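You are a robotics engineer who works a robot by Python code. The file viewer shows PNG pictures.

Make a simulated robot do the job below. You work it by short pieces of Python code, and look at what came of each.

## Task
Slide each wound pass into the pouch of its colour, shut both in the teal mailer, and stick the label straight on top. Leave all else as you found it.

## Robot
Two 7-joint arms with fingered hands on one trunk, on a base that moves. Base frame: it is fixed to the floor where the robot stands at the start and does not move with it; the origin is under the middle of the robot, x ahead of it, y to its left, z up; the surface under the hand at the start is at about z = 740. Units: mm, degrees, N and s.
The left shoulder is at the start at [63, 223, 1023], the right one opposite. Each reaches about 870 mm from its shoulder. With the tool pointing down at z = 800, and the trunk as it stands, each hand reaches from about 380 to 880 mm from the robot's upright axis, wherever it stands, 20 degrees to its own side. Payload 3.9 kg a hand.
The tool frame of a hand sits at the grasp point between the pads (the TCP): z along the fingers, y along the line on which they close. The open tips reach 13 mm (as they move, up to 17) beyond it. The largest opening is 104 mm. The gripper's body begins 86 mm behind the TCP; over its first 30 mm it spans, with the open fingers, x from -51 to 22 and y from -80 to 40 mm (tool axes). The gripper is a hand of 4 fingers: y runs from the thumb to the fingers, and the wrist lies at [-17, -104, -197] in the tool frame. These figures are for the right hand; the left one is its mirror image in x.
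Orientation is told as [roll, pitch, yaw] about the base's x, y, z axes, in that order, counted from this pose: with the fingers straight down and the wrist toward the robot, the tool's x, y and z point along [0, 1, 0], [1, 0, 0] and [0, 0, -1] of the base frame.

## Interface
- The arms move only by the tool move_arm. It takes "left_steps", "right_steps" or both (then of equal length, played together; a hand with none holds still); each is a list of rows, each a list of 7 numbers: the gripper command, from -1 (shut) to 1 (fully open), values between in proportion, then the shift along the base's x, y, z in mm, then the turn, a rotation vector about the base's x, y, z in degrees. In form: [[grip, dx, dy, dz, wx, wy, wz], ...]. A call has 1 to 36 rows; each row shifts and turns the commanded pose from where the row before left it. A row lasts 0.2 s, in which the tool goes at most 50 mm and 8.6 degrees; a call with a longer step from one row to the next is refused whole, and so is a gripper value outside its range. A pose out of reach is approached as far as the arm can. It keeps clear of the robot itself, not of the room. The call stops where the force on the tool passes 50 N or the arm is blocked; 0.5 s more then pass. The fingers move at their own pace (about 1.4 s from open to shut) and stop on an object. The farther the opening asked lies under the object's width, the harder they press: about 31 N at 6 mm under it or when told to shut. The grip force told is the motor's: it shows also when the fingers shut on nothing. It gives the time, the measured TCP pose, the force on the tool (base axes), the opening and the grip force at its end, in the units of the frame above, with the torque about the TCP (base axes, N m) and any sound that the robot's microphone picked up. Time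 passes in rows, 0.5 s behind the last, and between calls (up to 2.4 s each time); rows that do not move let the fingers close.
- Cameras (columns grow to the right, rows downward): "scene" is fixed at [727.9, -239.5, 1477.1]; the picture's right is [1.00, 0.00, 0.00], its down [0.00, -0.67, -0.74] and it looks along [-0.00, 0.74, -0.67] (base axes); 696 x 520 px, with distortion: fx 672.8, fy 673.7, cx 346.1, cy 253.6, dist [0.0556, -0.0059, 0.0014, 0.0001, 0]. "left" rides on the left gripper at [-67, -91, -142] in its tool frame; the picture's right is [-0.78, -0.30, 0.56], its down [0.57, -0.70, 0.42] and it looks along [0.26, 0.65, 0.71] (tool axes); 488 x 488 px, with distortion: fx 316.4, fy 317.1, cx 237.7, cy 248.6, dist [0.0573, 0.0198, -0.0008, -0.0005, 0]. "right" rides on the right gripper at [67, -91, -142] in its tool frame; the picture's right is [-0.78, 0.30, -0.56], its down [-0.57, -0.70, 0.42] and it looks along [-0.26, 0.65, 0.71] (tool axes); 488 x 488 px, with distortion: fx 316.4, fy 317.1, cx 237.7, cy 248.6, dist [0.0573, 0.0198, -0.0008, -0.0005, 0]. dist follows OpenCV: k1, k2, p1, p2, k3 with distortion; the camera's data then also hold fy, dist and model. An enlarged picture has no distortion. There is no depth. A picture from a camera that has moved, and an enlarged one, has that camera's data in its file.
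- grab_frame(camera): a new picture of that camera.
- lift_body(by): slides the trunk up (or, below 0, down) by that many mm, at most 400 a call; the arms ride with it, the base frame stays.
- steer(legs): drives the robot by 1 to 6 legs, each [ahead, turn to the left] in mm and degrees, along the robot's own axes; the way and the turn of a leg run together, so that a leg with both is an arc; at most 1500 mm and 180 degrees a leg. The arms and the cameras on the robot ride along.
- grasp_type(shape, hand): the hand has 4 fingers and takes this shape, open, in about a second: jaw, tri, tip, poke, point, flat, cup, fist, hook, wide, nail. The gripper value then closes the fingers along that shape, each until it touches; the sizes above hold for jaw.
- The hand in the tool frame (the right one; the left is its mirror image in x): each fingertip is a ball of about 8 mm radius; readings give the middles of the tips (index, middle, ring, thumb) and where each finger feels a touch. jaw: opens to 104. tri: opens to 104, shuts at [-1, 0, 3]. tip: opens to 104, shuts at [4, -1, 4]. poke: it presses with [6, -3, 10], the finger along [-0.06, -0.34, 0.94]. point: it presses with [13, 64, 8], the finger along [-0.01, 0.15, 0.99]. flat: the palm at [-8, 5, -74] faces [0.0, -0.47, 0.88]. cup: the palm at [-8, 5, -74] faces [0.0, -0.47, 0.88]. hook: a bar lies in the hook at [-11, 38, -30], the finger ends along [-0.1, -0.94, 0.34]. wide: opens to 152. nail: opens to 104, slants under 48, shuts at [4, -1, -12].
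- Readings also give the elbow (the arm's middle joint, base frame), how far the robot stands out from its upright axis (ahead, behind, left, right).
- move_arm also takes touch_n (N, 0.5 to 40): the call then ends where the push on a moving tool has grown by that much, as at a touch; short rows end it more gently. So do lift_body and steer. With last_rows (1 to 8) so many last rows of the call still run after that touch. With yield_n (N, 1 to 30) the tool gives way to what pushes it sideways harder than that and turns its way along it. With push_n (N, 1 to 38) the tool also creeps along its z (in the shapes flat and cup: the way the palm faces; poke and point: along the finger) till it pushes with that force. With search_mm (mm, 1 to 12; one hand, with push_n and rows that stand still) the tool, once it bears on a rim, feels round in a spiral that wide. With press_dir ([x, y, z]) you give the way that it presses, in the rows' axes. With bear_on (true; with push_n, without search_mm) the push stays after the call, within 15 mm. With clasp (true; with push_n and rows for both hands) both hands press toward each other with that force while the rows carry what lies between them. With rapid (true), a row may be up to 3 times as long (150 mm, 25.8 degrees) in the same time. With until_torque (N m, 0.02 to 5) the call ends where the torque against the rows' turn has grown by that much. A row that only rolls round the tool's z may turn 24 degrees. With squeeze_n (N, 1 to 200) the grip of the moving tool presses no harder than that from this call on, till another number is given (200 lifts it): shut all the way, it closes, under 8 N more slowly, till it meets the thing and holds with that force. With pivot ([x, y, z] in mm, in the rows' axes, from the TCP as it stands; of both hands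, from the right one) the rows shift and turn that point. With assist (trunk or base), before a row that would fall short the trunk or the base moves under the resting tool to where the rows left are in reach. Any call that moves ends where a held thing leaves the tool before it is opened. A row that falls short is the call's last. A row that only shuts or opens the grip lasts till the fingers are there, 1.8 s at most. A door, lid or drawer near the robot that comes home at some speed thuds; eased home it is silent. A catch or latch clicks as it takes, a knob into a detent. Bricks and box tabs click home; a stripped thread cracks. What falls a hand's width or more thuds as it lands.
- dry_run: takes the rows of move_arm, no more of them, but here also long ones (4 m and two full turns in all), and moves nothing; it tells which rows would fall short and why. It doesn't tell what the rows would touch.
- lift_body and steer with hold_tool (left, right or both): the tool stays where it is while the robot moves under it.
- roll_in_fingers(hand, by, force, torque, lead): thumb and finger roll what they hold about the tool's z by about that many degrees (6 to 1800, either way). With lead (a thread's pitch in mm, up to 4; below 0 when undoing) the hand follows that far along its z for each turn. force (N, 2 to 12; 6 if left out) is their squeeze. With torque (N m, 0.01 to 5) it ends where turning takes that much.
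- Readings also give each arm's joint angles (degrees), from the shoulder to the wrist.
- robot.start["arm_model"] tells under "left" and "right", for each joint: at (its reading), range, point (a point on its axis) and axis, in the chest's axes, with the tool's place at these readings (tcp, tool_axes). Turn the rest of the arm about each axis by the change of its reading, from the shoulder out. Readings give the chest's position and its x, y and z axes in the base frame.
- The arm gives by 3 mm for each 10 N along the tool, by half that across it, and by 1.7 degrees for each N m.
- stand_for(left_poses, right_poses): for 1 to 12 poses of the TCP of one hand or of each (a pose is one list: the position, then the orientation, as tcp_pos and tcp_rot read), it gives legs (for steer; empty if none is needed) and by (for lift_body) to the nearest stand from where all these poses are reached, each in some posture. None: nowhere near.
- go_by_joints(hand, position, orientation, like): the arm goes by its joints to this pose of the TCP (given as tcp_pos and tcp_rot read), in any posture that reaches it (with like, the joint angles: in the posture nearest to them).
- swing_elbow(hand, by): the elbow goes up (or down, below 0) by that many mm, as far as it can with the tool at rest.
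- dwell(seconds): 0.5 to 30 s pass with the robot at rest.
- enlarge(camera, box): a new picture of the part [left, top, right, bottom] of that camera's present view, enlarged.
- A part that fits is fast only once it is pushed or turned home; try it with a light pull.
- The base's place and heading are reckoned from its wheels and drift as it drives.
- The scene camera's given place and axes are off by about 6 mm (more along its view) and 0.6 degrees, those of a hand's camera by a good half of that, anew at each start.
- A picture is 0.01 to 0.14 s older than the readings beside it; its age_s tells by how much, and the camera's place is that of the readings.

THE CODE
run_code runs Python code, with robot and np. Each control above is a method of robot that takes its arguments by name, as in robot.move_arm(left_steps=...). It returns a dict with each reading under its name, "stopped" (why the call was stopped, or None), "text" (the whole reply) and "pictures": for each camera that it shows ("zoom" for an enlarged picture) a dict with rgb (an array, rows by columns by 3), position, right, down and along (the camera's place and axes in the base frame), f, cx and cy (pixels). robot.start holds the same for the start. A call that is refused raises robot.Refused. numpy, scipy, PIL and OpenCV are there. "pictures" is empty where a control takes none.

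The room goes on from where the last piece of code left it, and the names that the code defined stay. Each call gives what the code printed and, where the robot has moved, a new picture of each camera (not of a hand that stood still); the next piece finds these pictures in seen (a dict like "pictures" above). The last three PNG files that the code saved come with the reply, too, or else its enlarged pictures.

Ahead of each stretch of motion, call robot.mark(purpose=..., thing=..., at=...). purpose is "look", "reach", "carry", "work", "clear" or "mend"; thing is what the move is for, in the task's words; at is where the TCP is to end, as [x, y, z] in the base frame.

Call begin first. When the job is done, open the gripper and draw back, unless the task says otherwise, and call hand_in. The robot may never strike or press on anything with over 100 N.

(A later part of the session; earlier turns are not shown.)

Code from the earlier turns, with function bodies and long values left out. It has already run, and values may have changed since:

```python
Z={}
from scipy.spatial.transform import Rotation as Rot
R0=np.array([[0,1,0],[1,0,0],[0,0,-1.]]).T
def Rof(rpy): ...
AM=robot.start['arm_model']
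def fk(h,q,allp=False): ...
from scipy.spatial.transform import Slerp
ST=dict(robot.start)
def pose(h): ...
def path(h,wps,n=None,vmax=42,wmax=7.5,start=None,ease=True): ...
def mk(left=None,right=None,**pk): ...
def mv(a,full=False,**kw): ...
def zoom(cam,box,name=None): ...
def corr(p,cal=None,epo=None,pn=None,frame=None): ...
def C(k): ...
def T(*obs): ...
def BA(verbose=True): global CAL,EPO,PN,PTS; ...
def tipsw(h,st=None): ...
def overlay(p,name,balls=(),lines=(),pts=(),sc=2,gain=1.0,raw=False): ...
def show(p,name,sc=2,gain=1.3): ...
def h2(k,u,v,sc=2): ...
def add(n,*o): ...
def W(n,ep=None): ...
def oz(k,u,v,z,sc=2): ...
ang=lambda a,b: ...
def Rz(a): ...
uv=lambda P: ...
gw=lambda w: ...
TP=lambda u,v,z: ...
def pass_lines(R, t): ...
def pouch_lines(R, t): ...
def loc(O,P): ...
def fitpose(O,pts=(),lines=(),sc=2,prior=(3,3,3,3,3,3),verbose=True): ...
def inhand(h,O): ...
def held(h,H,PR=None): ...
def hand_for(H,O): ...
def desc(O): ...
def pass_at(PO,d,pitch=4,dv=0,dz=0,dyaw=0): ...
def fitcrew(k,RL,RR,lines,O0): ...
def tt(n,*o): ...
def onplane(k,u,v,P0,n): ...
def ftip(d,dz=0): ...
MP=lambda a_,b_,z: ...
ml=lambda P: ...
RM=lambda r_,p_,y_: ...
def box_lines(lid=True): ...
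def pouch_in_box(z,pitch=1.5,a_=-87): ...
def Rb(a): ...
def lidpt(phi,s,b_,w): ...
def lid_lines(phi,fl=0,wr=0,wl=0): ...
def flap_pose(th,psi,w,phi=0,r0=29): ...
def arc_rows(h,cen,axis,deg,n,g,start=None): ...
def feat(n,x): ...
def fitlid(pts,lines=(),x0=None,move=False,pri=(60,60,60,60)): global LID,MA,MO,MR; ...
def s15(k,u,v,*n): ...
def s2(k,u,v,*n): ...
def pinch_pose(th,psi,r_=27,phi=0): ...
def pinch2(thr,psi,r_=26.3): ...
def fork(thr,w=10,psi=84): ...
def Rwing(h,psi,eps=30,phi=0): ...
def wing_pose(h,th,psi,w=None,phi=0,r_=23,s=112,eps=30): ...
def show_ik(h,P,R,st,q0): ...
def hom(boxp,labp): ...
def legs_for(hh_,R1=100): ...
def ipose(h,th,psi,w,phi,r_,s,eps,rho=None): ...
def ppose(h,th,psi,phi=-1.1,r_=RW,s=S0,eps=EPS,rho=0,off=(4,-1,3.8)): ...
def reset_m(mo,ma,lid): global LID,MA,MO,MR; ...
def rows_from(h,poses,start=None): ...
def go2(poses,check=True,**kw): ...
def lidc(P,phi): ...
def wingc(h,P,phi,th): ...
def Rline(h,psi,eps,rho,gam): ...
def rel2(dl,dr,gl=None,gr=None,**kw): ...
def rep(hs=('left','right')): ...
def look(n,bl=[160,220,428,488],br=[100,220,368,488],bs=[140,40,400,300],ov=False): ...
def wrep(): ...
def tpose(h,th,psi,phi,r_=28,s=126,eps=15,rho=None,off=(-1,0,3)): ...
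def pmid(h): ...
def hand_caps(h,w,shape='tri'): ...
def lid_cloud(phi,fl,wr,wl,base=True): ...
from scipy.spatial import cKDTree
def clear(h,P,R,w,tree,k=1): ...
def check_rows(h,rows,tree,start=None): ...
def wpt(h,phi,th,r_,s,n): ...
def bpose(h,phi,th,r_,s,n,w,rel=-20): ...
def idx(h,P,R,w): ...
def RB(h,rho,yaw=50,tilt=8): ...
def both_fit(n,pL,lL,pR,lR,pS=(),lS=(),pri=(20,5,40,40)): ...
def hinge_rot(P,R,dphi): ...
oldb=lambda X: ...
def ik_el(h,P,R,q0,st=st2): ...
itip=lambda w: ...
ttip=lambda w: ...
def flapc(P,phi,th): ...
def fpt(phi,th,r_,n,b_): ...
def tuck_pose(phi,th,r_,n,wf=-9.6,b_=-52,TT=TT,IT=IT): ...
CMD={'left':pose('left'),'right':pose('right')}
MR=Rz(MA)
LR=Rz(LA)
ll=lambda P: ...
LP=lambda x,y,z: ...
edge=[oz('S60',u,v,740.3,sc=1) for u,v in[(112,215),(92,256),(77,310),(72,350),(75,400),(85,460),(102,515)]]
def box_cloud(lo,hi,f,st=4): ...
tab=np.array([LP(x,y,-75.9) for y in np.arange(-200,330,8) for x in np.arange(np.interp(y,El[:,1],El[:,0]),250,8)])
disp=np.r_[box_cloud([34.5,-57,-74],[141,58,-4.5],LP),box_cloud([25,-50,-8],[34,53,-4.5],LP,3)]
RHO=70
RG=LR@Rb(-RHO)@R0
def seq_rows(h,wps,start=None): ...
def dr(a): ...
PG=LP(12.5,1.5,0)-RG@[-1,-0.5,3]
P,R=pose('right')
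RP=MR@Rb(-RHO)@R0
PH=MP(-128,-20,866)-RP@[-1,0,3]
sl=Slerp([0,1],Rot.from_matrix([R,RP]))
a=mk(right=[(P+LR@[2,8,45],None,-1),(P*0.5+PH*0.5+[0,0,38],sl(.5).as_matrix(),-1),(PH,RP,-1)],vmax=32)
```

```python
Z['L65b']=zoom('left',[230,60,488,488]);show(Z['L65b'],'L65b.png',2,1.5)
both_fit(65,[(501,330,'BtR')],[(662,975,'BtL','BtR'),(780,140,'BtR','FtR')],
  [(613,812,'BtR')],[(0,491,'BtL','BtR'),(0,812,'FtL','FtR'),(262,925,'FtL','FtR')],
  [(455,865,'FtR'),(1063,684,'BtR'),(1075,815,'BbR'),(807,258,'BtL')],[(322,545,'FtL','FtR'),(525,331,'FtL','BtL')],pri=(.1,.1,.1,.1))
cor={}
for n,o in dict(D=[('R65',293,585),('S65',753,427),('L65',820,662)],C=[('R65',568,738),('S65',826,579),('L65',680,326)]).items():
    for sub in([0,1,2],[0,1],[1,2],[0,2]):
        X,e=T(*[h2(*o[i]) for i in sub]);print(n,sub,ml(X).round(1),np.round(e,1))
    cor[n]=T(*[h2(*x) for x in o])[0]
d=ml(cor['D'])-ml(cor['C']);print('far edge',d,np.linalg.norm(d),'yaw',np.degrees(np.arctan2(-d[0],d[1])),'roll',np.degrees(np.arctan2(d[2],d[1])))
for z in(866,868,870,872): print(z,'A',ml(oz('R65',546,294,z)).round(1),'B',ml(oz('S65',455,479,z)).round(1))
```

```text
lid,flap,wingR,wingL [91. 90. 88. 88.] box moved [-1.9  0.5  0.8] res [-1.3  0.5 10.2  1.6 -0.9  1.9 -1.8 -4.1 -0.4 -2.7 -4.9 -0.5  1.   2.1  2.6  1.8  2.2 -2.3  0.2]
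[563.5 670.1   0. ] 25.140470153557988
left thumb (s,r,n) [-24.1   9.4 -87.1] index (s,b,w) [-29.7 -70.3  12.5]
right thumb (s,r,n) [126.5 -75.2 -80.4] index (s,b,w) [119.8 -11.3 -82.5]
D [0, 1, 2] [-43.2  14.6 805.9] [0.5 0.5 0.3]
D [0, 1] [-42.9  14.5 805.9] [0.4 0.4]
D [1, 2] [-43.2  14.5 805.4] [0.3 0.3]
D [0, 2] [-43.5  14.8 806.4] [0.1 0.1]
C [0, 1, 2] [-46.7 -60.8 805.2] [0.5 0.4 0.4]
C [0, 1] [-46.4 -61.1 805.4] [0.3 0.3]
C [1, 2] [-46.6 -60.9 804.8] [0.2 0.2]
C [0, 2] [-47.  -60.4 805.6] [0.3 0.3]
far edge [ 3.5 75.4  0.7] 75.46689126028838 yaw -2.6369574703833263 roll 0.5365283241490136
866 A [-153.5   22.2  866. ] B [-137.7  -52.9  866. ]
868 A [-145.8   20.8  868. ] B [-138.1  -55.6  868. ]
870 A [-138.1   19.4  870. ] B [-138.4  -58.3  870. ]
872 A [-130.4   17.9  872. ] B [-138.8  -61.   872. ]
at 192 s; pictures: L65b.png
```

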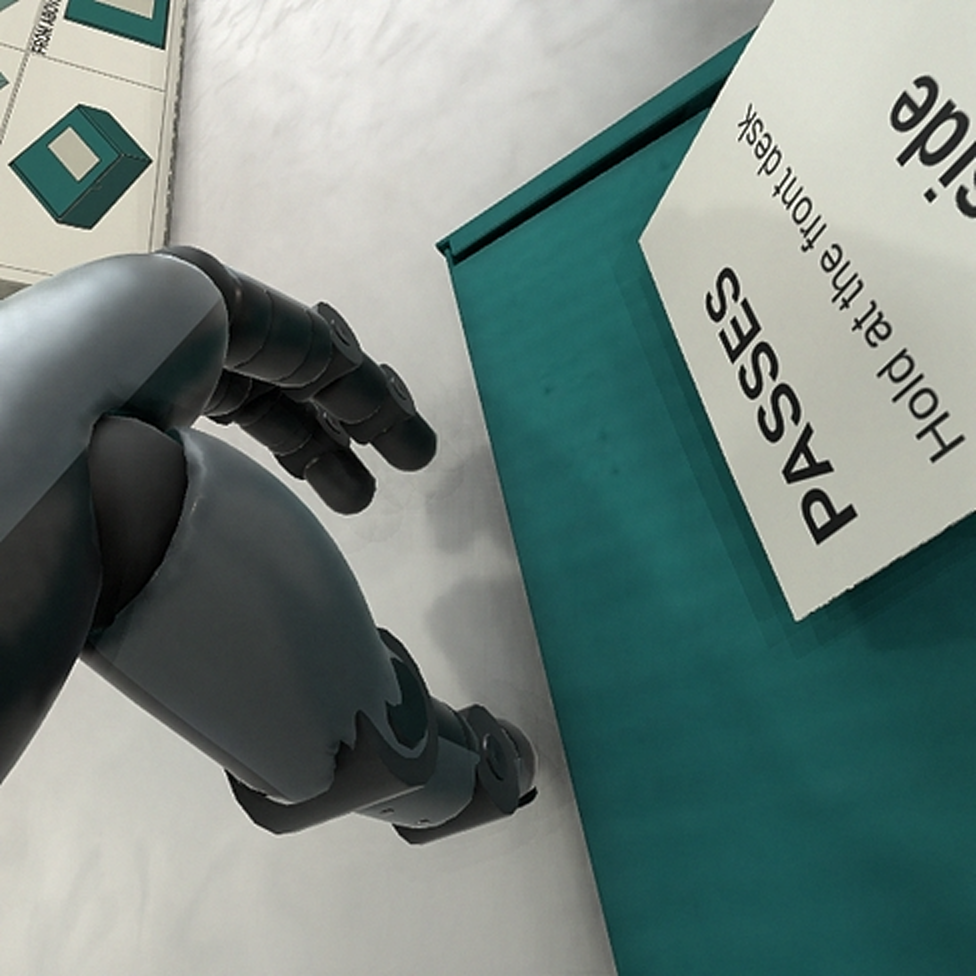

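```python
ang=lambda p,q:np.degrees(np.arctan2((q-p)[1],(q-p)[0]))
c={n:oz('S61',u,v,790.5) for n,(u,v) in dict(FL=(400,196),BL=(772,100),BR=(950,394),FR=(528,517)).items()}
print('scene: left',ang(c['FL'],c['BL']),'right',ang(c['FR'],c['BR']),'back',ang(c['BR'],c['BL'])-90,'front',ang(c['FR'],c['FL'])-90,{n:ml(x).round(1) for n,x in c.items()})
print('scene label far edge',ang(oz('S65',826,579,805.2),oz('S65',753,427,805.9))-90)
p1,p2=oz('L65b',452,268,790),oz('L65b',615,975,790);print('left: back',ang(p1,p2)-90,ml(p1),ml(p2))
p1,p2=oz('L65b',436,246,790.5),oz('L65b',755,29,790.5);print('left: right wall',ang(p2,p1),ml(p1),ml(p2))
print('left label far edge',ang(oz('L65b',639,241,805.2),oz('L65b',796,622,805.9))-90)
p1,p2=oz('R65',0,812,790.5),oz('R65',262,925,790.5);print('right: front',ang(p2,p1)-90,ml(p1),ml(p2))
print('label far edge',ang(cor['C'],cor['D'])-90,'label axis',ang((oz('R65',546,294,870.3)+oz('S65',455,479,869.7))/2,(cor['C']+cor['D'])/2),'hand yaw',ST['right_tcp_rot'])
print('right edge (scene)',ang(oz('S65',455,479,869.7),cor['C']))
```

```text
scene: left 23.955165272342548 right 23.478308590806016 back 24.518109935657804 front 24.393243132589802 {'FL': array([-164.5,  114.2,  790.5]), 'BL': array([  3.9, 110.7, 790.5]), 'BR': array([   1.4, -115.5,  790.5]), 'FR': array([-167.4, -110.6,  790.5])}
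scene label far edge 22.49283793598879
left: back 23.63036761592295 [  -2.1 -101.4  790. ] [  1.9  49.  790. ]
left: right wall 24.30602153086677 [   0.5 -112.   790.5] [ -86.6 -110.7  790.5]
left label far edge 22.33449470662643
right: front 24.621426015164687 [-169.9   42.7  790.5] [-170.1   15.1  790.5]
label far edge 22.503512683174662 label axis 22.82012070517952 hand yaw [0.2, -70.3, 24.6]
right edge (scene) 23.313585861340155
at 192 s; pictures: none, as the robot has not moved
```

```python
cen=np.mean(list(c.values()),0);MA=24.1;MR=Rz(MA);MO=cen+83.5*MR[:,0];MO[2]=0;print(MO)
print([ml(x).round(1) for x in(oz('L65b',452,268,790),oz('L65b',615,975,790),oz('L65b',436,246,790.5),oz('L65b',755,29,790.5),oz('R65',0,812,790.5))])
P,R=pose('right');pin=np.array([-1,0,3.]);X=P+R@pin;E=(cor['C']+cor['D'])/2
Q=Rz(1.5);E1=X+Q@(E-X);dE=ml(E1)-ml(X);print('pinch',ml(X),'far edge after the turn',ml(E1),dE)
bp=-20.3-dE[1];pr=[]
treeM=cKDTree(np.r_[tab,disp,box_cloud([-167,-112,741],[0,112,789],MP)])
for a_,h_,rho in[(-121,73,70),(-113,68,70),(-108.5,62.5,70),(-110,57,70),(-115,50,69),(-120,41,67.5),(-123.5,34,66),(-125,30,65),(-125.2,29,65)]:
    R2=MR@Rb(-(rho-70))@MR.T@Q@R;pr.append((MP(a_,bp,790.5+h_)-R2@pin,R2,-1))
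print(clear('right',*pr[-1][:2],0,treeM,3))
RLt=MR@Rz(-80)@R0;WT=26;PLt=MP(-46,-20,816)
Pl,Rl=pose('left');print(ml(Pl))
CMD['right']=pose('right')
a={'right_steps':rows_from('right',pr),'left_steps':path('left',[(Pl+MR@[1,0,36],None,gw(45)),(MP(-10,-22,826),RLt,gw(WT)),(PLt,None,None)],n=9)}
check_rows('left',a['left_steps'],treeM)
print([ml(PLt+RLt@x).round(1) for x in([-8.3,20.3,3.7],[11,20.3,3.7],[0,-21.5,3])])
robot.mark(purpose='carry',thing='label',at=pr[-1][0].round().tolist())
if len(a['left_steps'])==9 and dr(a):
    mv(a);rep()
    look(66,bl=[150,150,488,488],br=[0,200,330,488],bs=[120,120,320,300])
```

```text
[565.9 669.3   0. ]
[array([ -2.1, -99.7, 790. ]), array([ -0.9,  50.8, 790. ]), array([   0.7, -110.2,  790.5]), array([ -86.4, -110.5,  790.5]), array([-172.5,   41.4,  790.5])]
pinch [-126.8  -20.3  865.4] far edge after the turn [-46.3 -20.1 805.6] [ 80.4   0.2 -59.8]
[('thumb1.2', np.float64(4.7)), ('thumb1.1', np.float64(5.7)), ('thumb1.3', np.float64(6.1))]
[ 31.4 -25.  781. ]
left [('thumb0.1', np.float64(13.1)), ('thumb0.0', np.float64(18.6)), ('thumb0.0', np.float64(26.6)), ('thumb0.0', np.float64(26.2)), ('index0.0', np.float64(22.8)), ('middle0.0', np.float64(23.5)), ('middle0.0', np.float64(20.9)), ('middle0.0', np.float64(16.5)), ('middle0.0', np.float64(13.5))]
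[array([-50.6, -41.4, 812.3]), array([-31.6, -38.1, 812.3]), array([-49.7,   1.2, 813. ])]
[9, 9] every row is in reach
t 194.2 stopped: stopped in row 5 (right hand): the arm was blocked (forearm on something outside); the commanded pose is now the measured one
   left_tcp_pos: [604.1, 658.5, 817.9]
   left_tcp_rot: [2.8, -0.5, -54.3]
   left_force: [0.1, -0.3, -0.6]
   left_wrist_torque: [-0.01, 0.0, -0.02]
   left_width: 16.9
   left_grip_force: 29.1
   left_fingertips: [[-8.0, 11.9, 0.8], [11.2, 8.0, -1.1], [29.7, -7.0, -61.8], [-2.5, 3.6, -5.0]]
   left_joint angles: [47.6, 23.9, -17.6, 56.4, -113.6, 76.8, 117.1]
   left_elbow: [209.0, 750.0, 960.8]
   right_tcp_pos: [470.0, 608.3, 873.2]
   right_tcp_rot: [2.9, -70.4, 23.3]
   right_force: [-0.3, 0.2, 0.5]
   right_wrist_torque: [0.01, -0.06, 0.02]
   right_width: 0.0
   right_grip_force: 10.0
   right_fingertips: [[6.6, 4.9, 4.4], [-10.4, 6.2, 3.4], [-30.4, -3.6, -65.0], [-0.1, -6.4, 1.6]]
   right_touch: [[6.6, -0.1, 2.1], [-12.3, 0.3, 3.1], -, [0.5, -0.8, 3.9]]
   right_joint angles: [27.8, 22.9, -75.1, 94.3, -79.1, -74.9, 107.9]
   right_elbow: [318.1, 158.4, 874.2]
   left joints allow a turn about the tool's z of: [40.0, -50.0]
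   right joints allow a turn about the tool's z of: [60.0, -190.0]
   the right forearm leant on something, up to 56 N
   robot x, y, heading: [12.6, 364.1, 19.9]
   chest position: [10.8, 363.0, 1113.7]
   hardest press of base, trunk or arm so far: 55 N
   stops so far: 1
   stopped in row 5 (right hand): the arm was blocked (forearm on something outside); the commanded pose is now the measured one
left TCP [ 30.5 -25.4 817.9] F [-0.  -0.3 -0.6] tips [array([ 25.1, -38.7, 816.8]), array([ 28.5, -29.5, 822.8])] elbow [-293.  219.  961.]
right TCP [-112.4  -16.5  873.2] F [-0.2  0.3  0.5] tips [array([-106.9,   -9.8,  876.5]), array([-113.1,  -16.5,  866.6])] elbow [-435. -365.  874.]
at 195 s; hardest press of base, trunk or arm so far: 55 N; pictures: scene, right, left, L66.png, R66.png, S66.png
```

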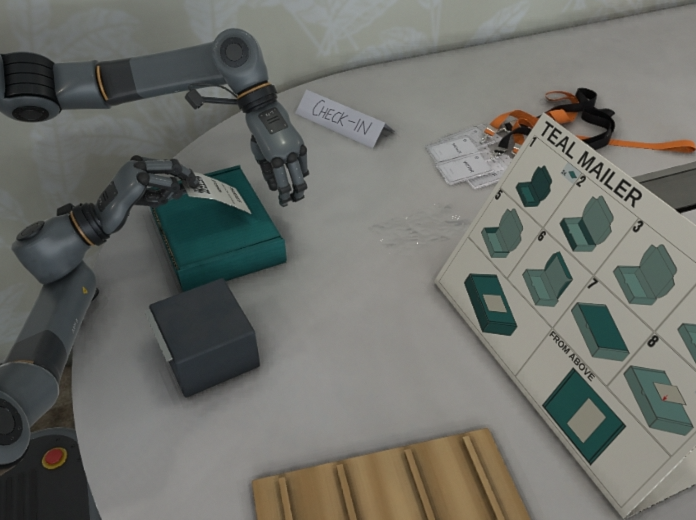

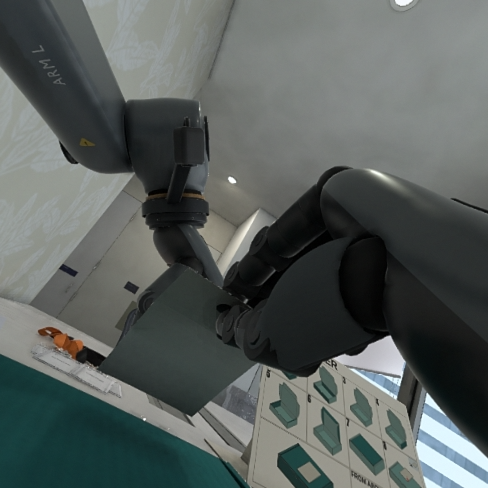

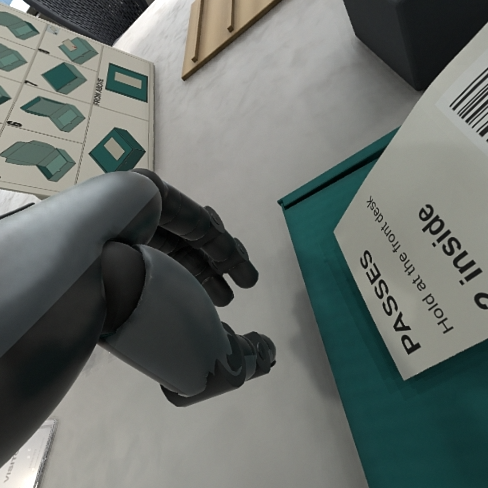

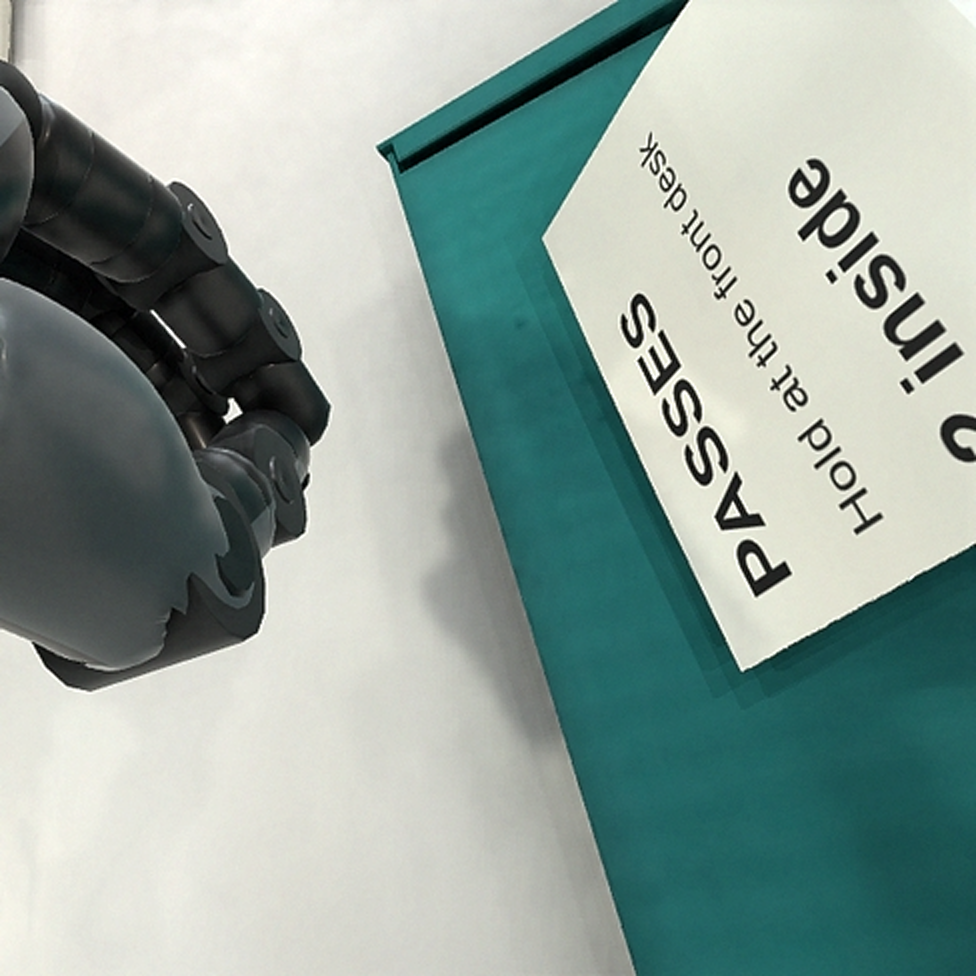

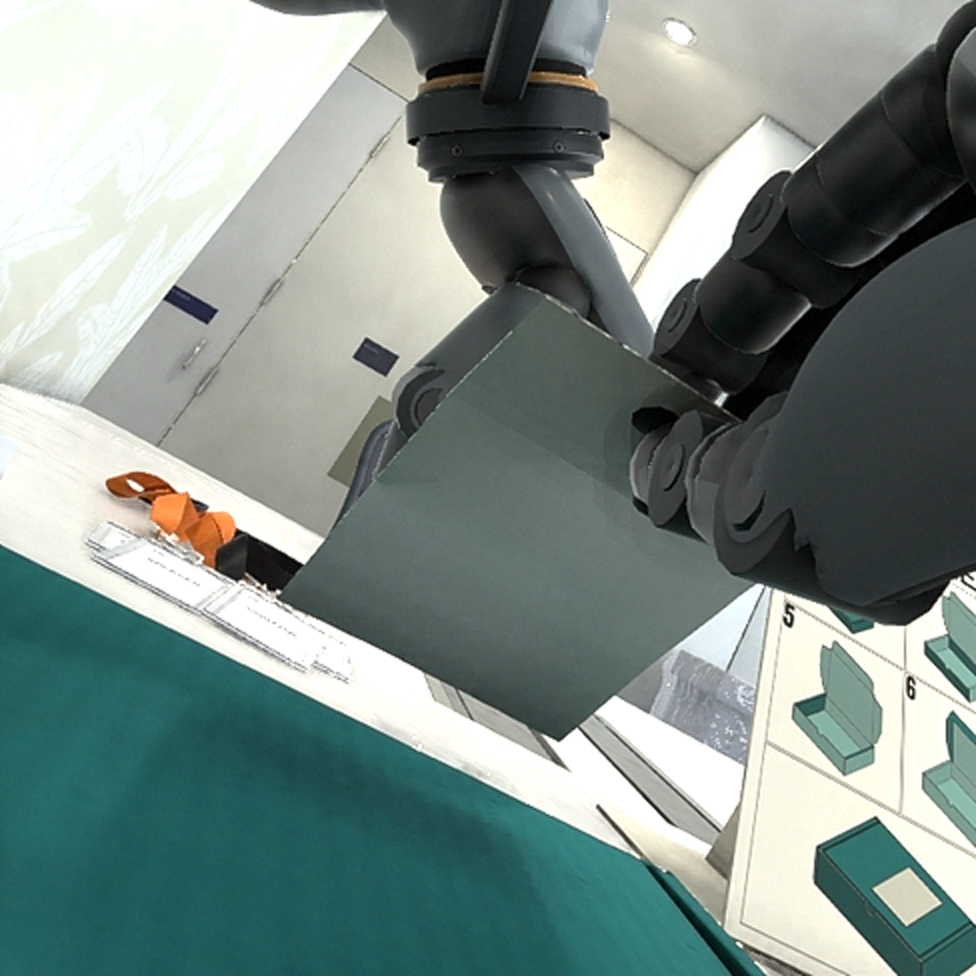

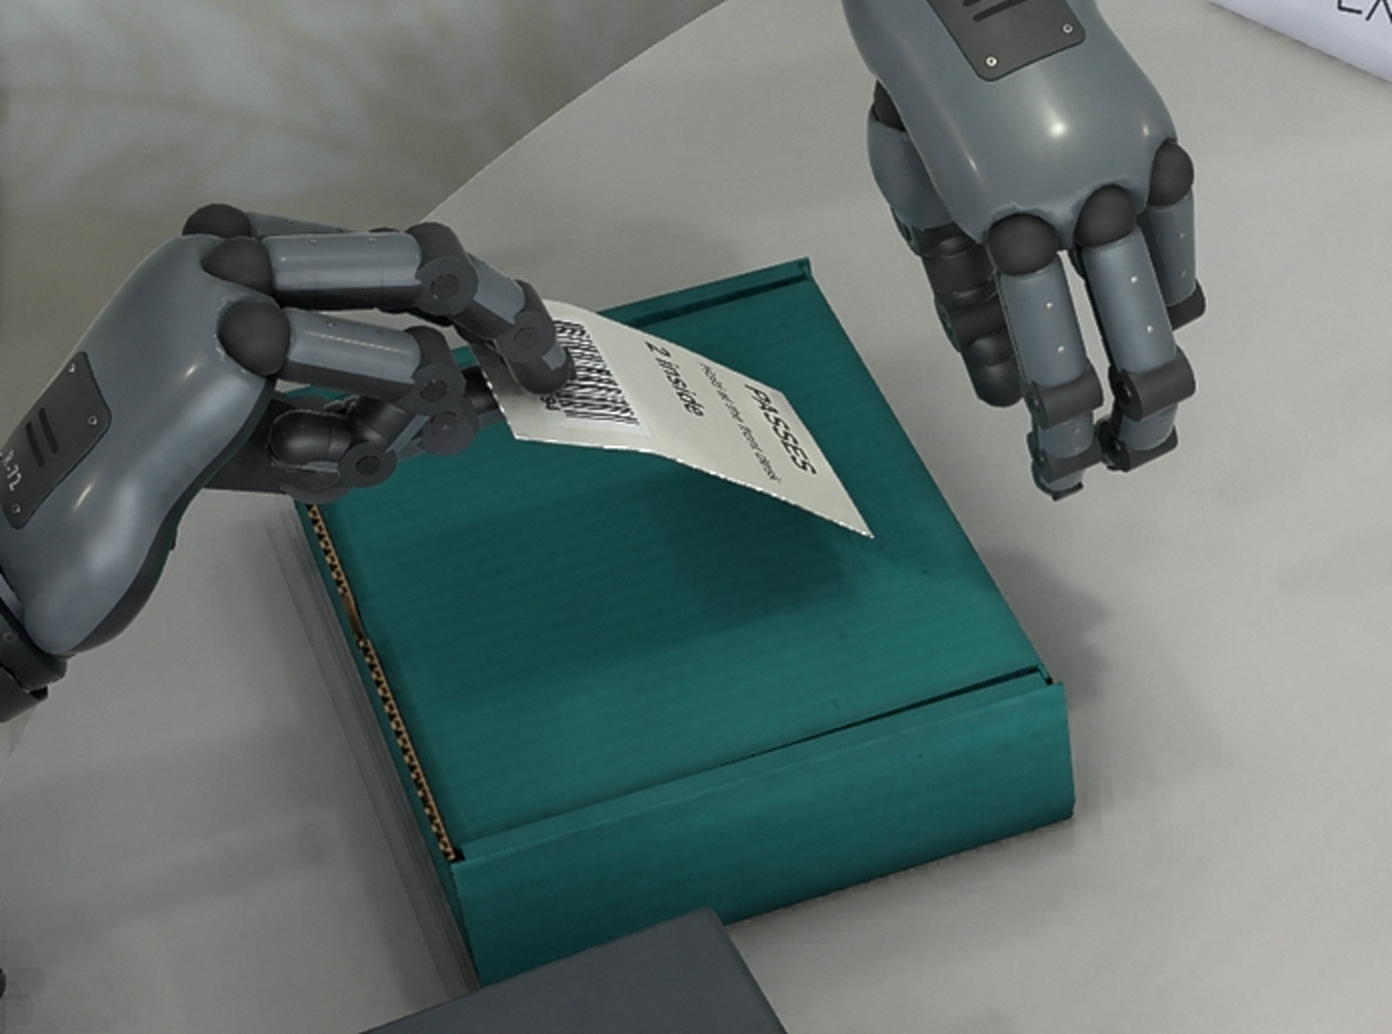

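```python
Z['S67']=zoom('scene',[0,170,200,400])
st2=(10.8,363.0,19.9,1113.7)
def arm_pts(h,q,st=None):
    st=st2 if st is None else st
    P,R,pts=fk(h,q,True);f=lambda x:Rz(st[2])@x+[st[0],st[1],st[3]]
    m=AM[h];Rr=np.eye(3);ax=[]
    for i in range(7):
        a_=np.array(m['axis'][i]);a_/=np.linalg.norm(a_);ax.append(Rz(st[2])@Rr@a_);Rr=Rr@Rot.from_rotvec(a_*np.radians(q[i]-m['at'][i])).as_matrix()
    return np.array([f(p) for p in pts]),np.array(ax),f(P)
q=np.array(ST['right_joint angles']);pts,ax,tc=arm_pts('right',q)
for i in range(2,7): print(i+1,ml(pts[i]).round(),(MR.T@ax[i]).round(2))
print('tcp',ml(tc),ml(pose('right')[0]));print('table edge',[ml(e).round()[:2] for e in edge])
fe=pts[4]+ax[4]*((pts[5]-pts[4])@ax[4]);print('forearm axis end',ml(fe).round())
overlay(Z['S67'],'S67.png',lines=[[pts[3],pts[4],fe,pts[5],pts[6],tc],[pts[5]-70*ax[5],pts[5]+70*ax[5]],edge],sc=2,gain=1.4)
```

```text
3 [-531. -314. 1046.] [ 0.4 -0.4 -0.8]
4 [-432. -366.  874.] [ 0.8 -0.2  0.5]
5 [-385. -274.  829.] [ 0.3  0.9 -0.2]
6 [-333.  -40.  841.] [-0.3  0.3  0.9]
7 [-280.  -38.  857.] [0.9 0.  0.3]
tcp [-113.1  -16.3  874. ] [-112.4  -16.5  873.2]
table edge [array([-235.,  132.]), array([-284.,   36.]), array([-324.,  -79.]), array([-341., -157.]), array([-349., -248.]), array([-351., -346.]), array([-343., -427.])]
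forearm axis end [-314.  -57.  785.]
at 195 s; hardest press of base, trunk or arm so far: 55 N; pictures: S67.png
```

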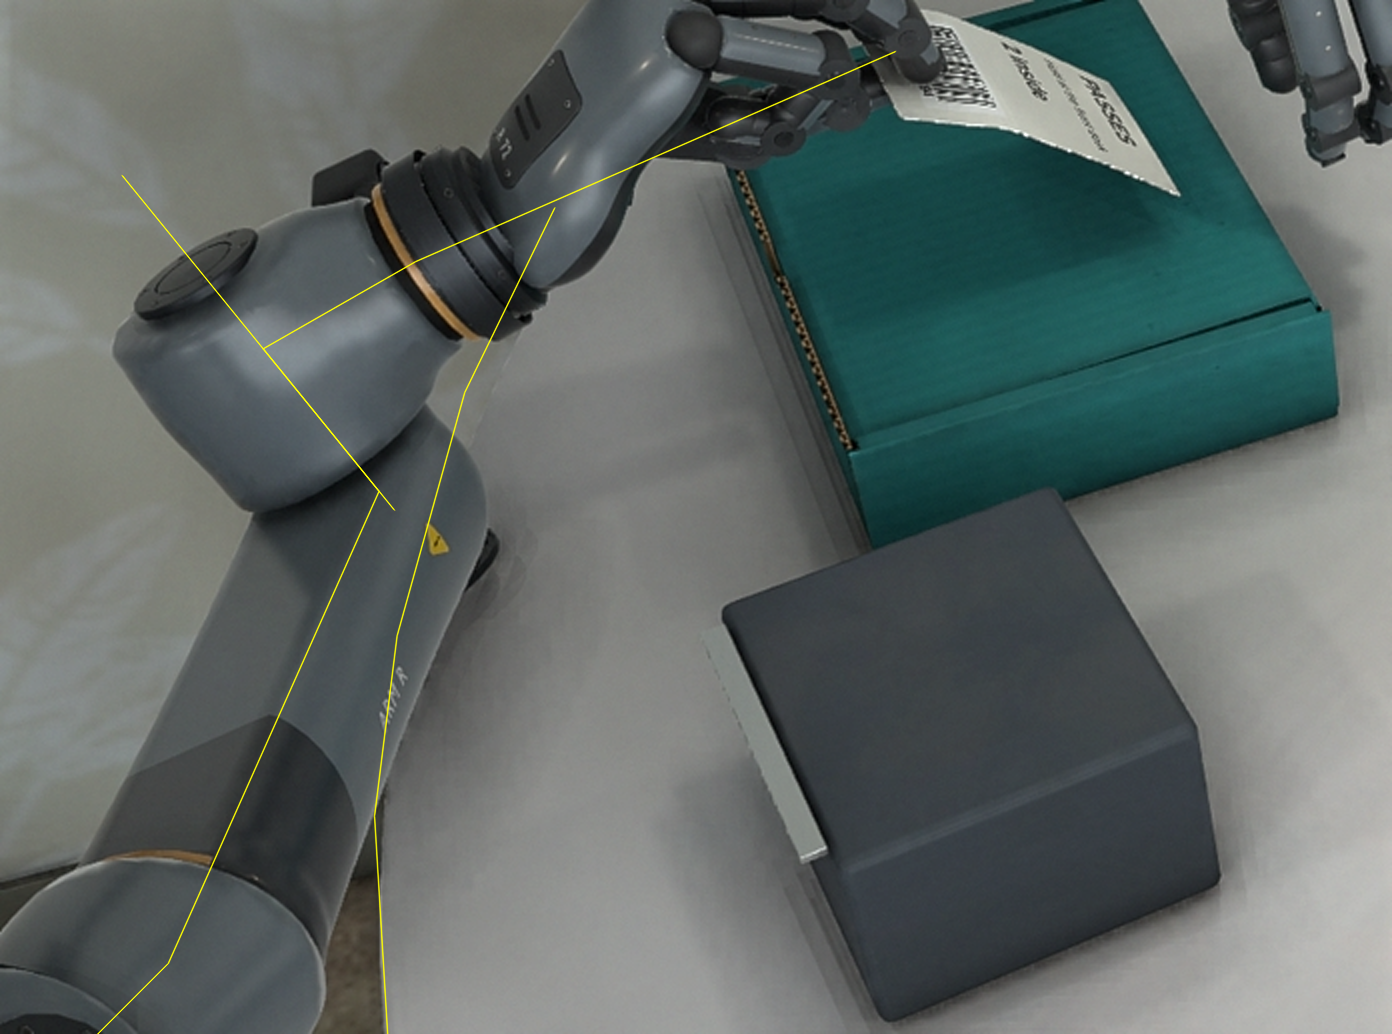

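```python
cor={}
for n,o in dict(D=[('R66',279,598),('S66',779,392),('L66',743,672)],C=[('R66',559,740),('S66',874,538),('L66',541,238)]).items():
    X,e=T(*[h2(*x) for x in o]);cor[n]=X;print(n,ml(X).round(1),np.round(e,1))
d=ml(cor['D'])-ml(cor['C']);print('far edge',d,np.linalg.norm(d),'yaw',np.degrees(np.arctan2(-d[0],d[1])),'roll',np.degrees(np.arctan2(d[2],d[1])))
P,R=pose('right');print('hand x',MR.T@R[:,0],'pinch',ml(P+R@pin))
for z in(876,878,880,882): print(z,'A',ml(oz('R66',516,284,z)).round(1),'B',ml(oz('S66',517,438,z-3)).round(1))
print('in tool frame now',[(R.T@(cor[k]-P)).round(1) for k in 'DC'])
P5=np.array([455.5,598.7,866.4]);R5=Rof([0.2,-70.3,24.6])
c5={n:T(*[h2(*x) for x in o])[0] for n,o in dict(D=[('R65',293,585),('S65',753,427),('L65',820,662)],C=[('R65',568,738),('S65',826,579),('L65',680,326)]).items()}
print('in tool frame before',[(R5.T@(c5[k]-P5)).round(1) for k in 'DC'])
print('mailer check',[ml(oz('S66',u,v,790.5)).round(1) for u,v in[(455,865),(1063,684),(807,258)]],[ml(oz('L66',u,v,790)).round(1) for u,v in[(377,148),(398,175),(637,975)]])
```

```text
D [-33.8  23.2 810.4] [0.8 1.  0.4]
C [-30.2 -52.5 810. ] [1.6 1.5 0.3]
far edge [-3.6 75.7  0.4] 75.75018454326883 yaw 2.6939840253233918 roll 0.2978222608913347
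hand x [-0.  1.  0.] pinch [-109.6  -17.4  872.2]
876 A [-124.7   26.8  876. ] B [-120.7  -52.9  873. ]
878 A [-116.9   25.9  878. ] B [-121.1  -55.7  875. ]
880 A [-109.   25.  880.] B [-121.4  -58.4  877. ]
882 A [-101.1   24.2  882. ] B [-121.8  -61.2  879. ]
in tool frame now [array([ 36. , -33. ,  96.6]), array([-39.8, -31.8,  97.2])]
in tool frame before [array([ 33.8, -28.4, 100.1]), array([-41.6, -30. ,  97.5])]
mailer check [array([-167.5, -113.7,  790.5]), array([   1.5, -114.1,  790.5]), array([  0.3, 112.8, 790.5])] [array([   1.5, -112.3,  790. ]), array([  -1.6, -101.2,  790. ]), array([ -0.3,  53.4, 790. ])]
at 195 s; hardest press of base, trunk or arm so far: 55 N; pictures: none, as the robot has not moved
```

```python
r=robot.grab_frame(camera='right');print(r['text'][:300])
look(68,bl=[150,150,488,488],br=[0,200,330,488],bs=[150,140,280,240])
```

```text
taken
at 195 s; hardest press of base, trunk or arm so far: 55 N; pictures: L68.png, R68.png, S68.png
```

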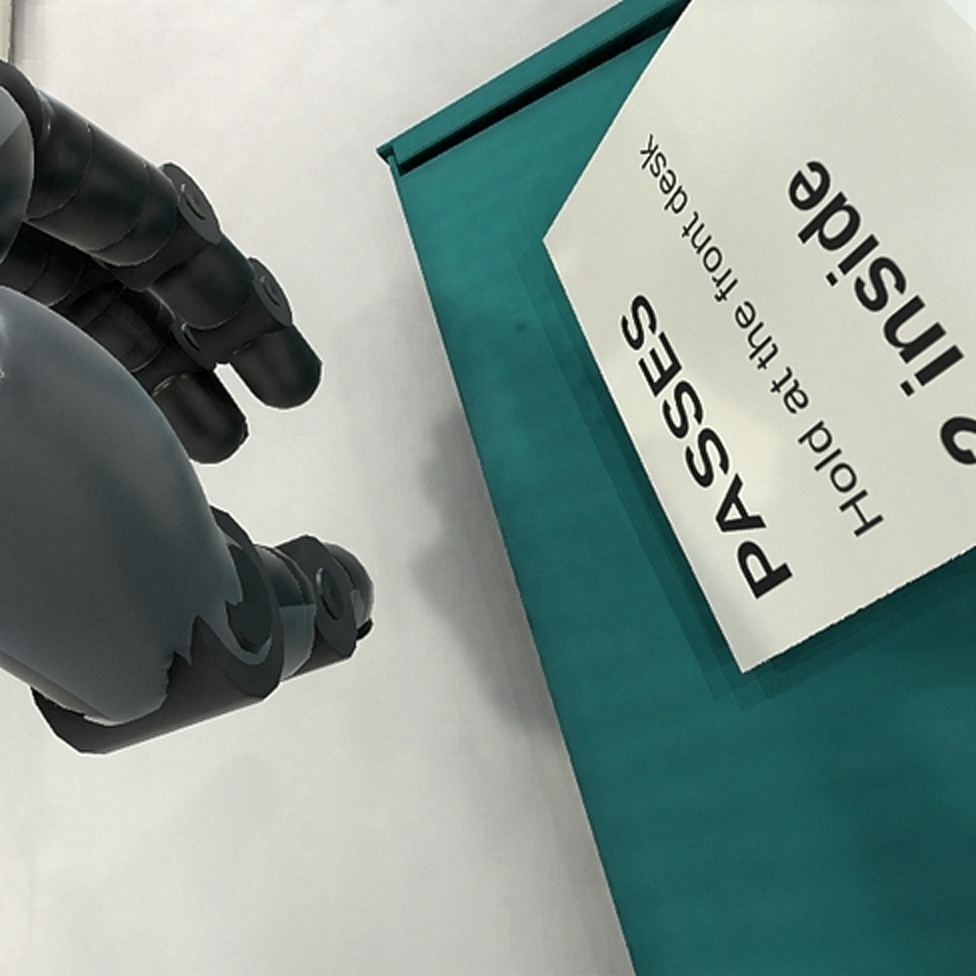

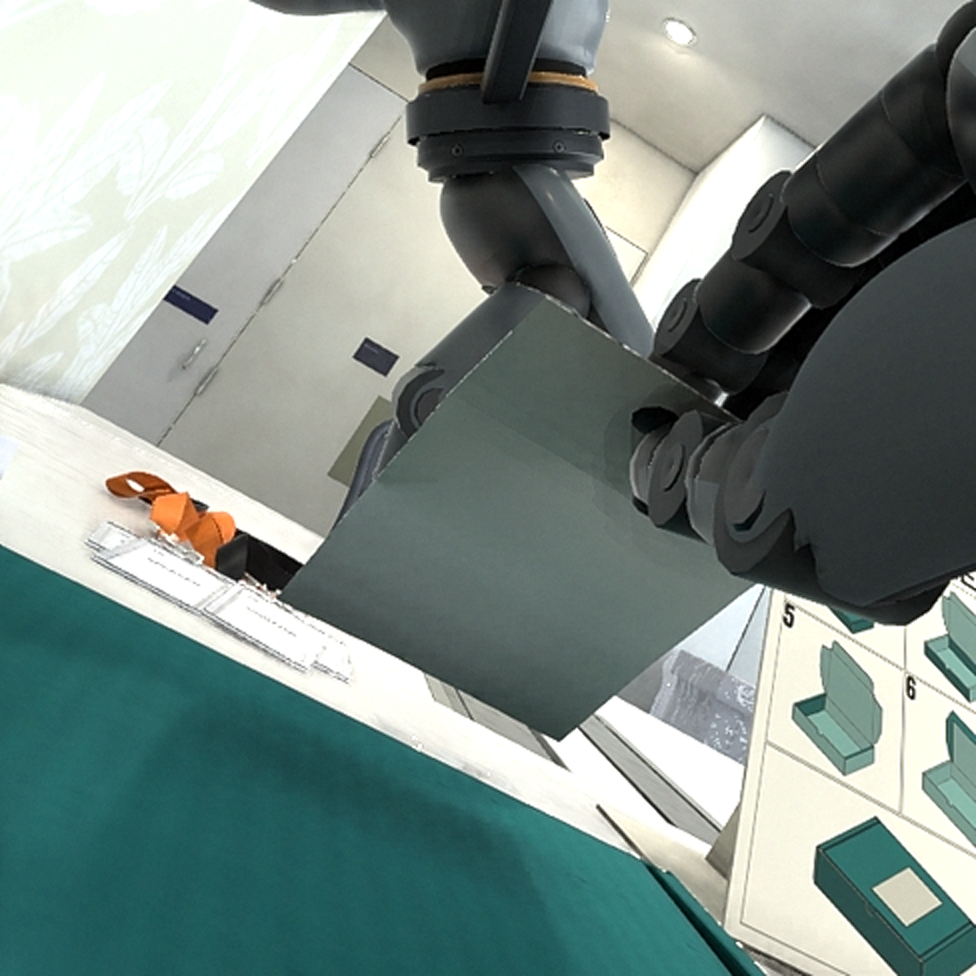

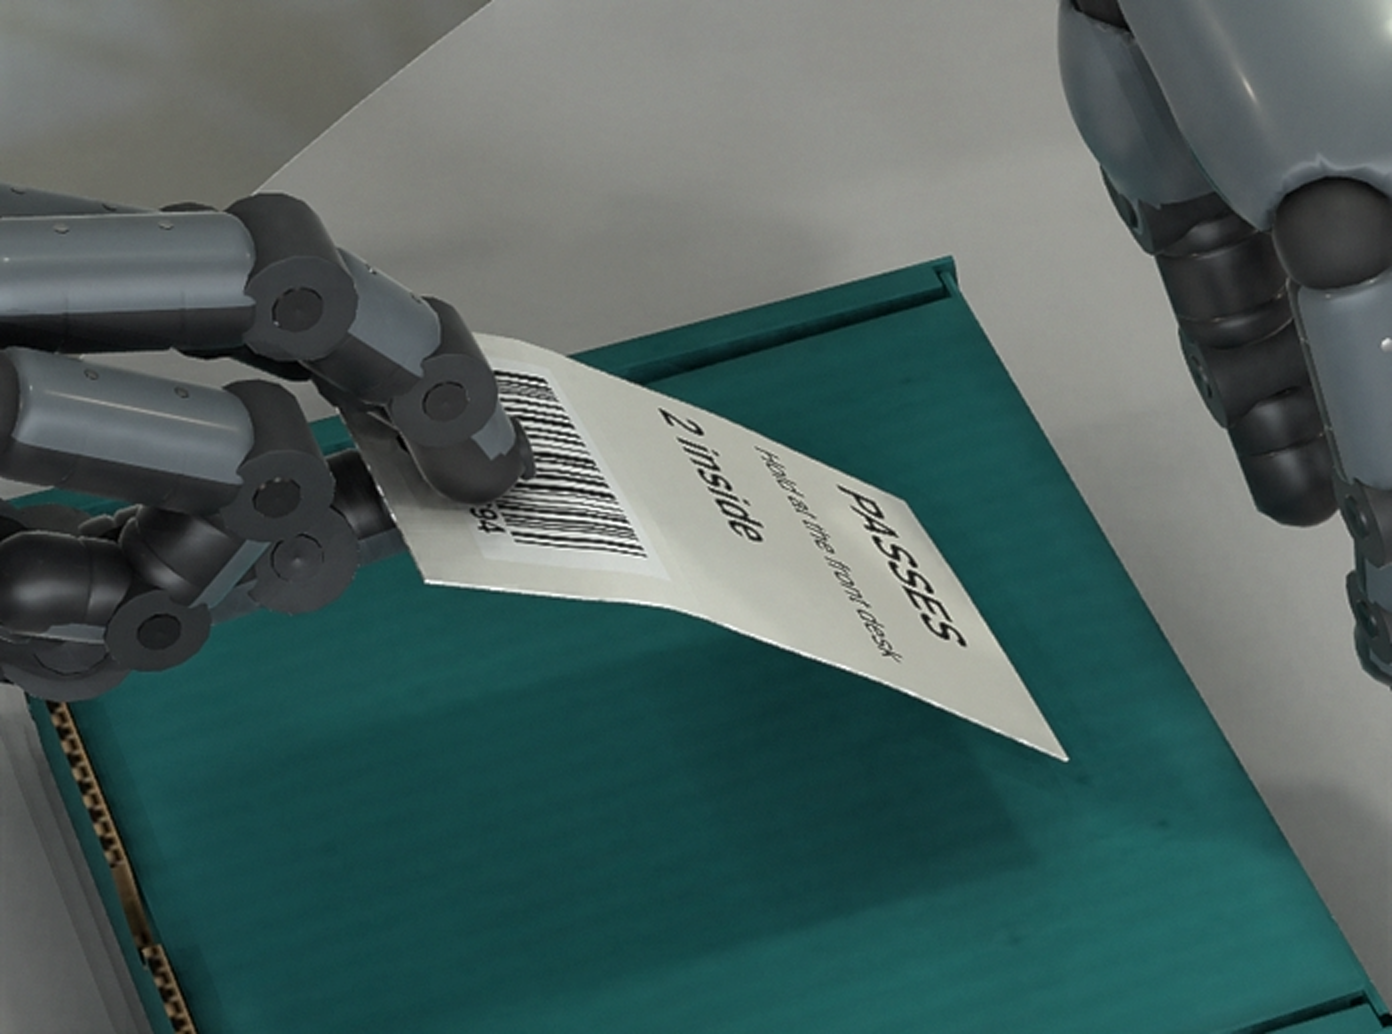

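```python
def arm_clear(h,poses,q=None):
    q=np.array(ST[h+'_joint angles']) if q is None else q;out=[]
    for P_,R_ in [p[:2] for p in poses]:
        q,e,E,Wr=ik_el(h,P_,R_,q,st2);pts,ax,tc=arm_pts(h,q);fe=pts[4]+ax[4]*((pts[5]-pts[4])@ax[4])
        out.append((round(fe[2]-740.3-42),round(pts[3][2]),round(e,1)))
    print('forearm end over the table, elbow z, ik err',out)
P,R=pose('right');X=P+R@pin;E=(cor['C']+cor['D'])/2
Q=Rz(-2.5);Rs=Q@R;E1=X+Q@(E-X);dE=ml(E1)-ml(X);print(dE,MR.T@Rs[:,0])
bp=-20.3-dE[1]
def lpose(a_,h_,rho): 
    R2=MR@Rb(70.4-rho)@MR.T@Rs;return MP(a_,bp,790.5+h_)-R2@pin,R2,-1
p1=[lpose(-107,82,69),lpose(-102.5,80,66.5),lpose(-98,77,64),lpose(-96,75.5,63)]
p2=[lpose(*x) for x in[(-96.5,71.5,63),(-104,66,61.5),(-110,58,59),(-114.5,50,56.5),(-117.3,43,54),(-119,38,52.5)]]
arm_clear('right',[(P,R)]+p1+p2)
CMD['right']=pose('right')
robot.mark(purpose='mend',thing='label',at=p1[-1][0].round().tolist())
r=go2({'right':p1})
look(69,bl=[150,150,488,488],br=[0,200,330,488],bs=[150,140,280,240])
```

```text
[ 77.6  -0.6 -62. ] [0. 1. 0.]
forearm end over the table, elbow z, ik err [(2, 874, np.float64(0.0)), (7, 870, np.float64(0.0)), (13, 870, np.float64(0.0)), (19, 869, np.float64(0.0)), (21, 869, np.float64(0.0)), (17, 869, np.float64(0.0)), (17, 866, np.float64(0.0)), (19, 864, np.float64(0.0)), (20, 862, np.float64(0.0)), (22, 860, np.float64(0.0)), (23, 859, np.float64(0.0))]
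DRY [4] every row is in reach
right fingertips at the last pose, as now bent (base frame): [[485.0, 620.0, 871.0], [493.0, 604.0, 871.0], [441.0, 560.0, 893.0], [481.0, 611.0, 861.0]]
t 195.9 stopped: None
   right_tcp_pos: [482.5, 611.1, 866.8]
   right_tcp_rot: [2.3, -63.1, 21.3]
   right_force: [0.1, 0.0, 0.0]
   right_wrist_torque: [0.0, -0.01, 0.01]
   right_width: 0.0
   right_grip_force: 9.8
   right_fingertips: [[6.6, 4.9, 4.4], [-10.4, 6.2, 3.4], [-30.4, -3.6, -65.0], [-0.1, -6.4, 1.6]]
   right_touch: [[6.9, -0.1, 2.7], [-11.9, -0.1, 3.4], -, [0.2, -0.6, 3.6]]
   right_joint angles: [26.6, 20.6, -72.1, 95.5, -71.7, -73.5, 101.2]
   right_elbow: [310.6, 169.1, 870.3]
   right joints allow a turn about the tool's z of: [50.0, -180.0]
   robot x, y, heading: [12.6, 364.1, 19.9]
   chest position: [10.6, 363.1, 1113.8]
   hardest press of base, trunk or arm so far: 55 N
   stops so far: 1
right err [-1.2 -0.4 -0.6] F [ 0.1 -0.   0. ] tips [array([-93.7, -12.6, 869.3]), array([-101.4,  -19. ,  860.4])] elbow [-437. -352.  870.]
at 196 s; hardest press of base, trunk or arm so far: 55 N; pictures: scene, right, left, L69.png, R69.png, S69.png
```

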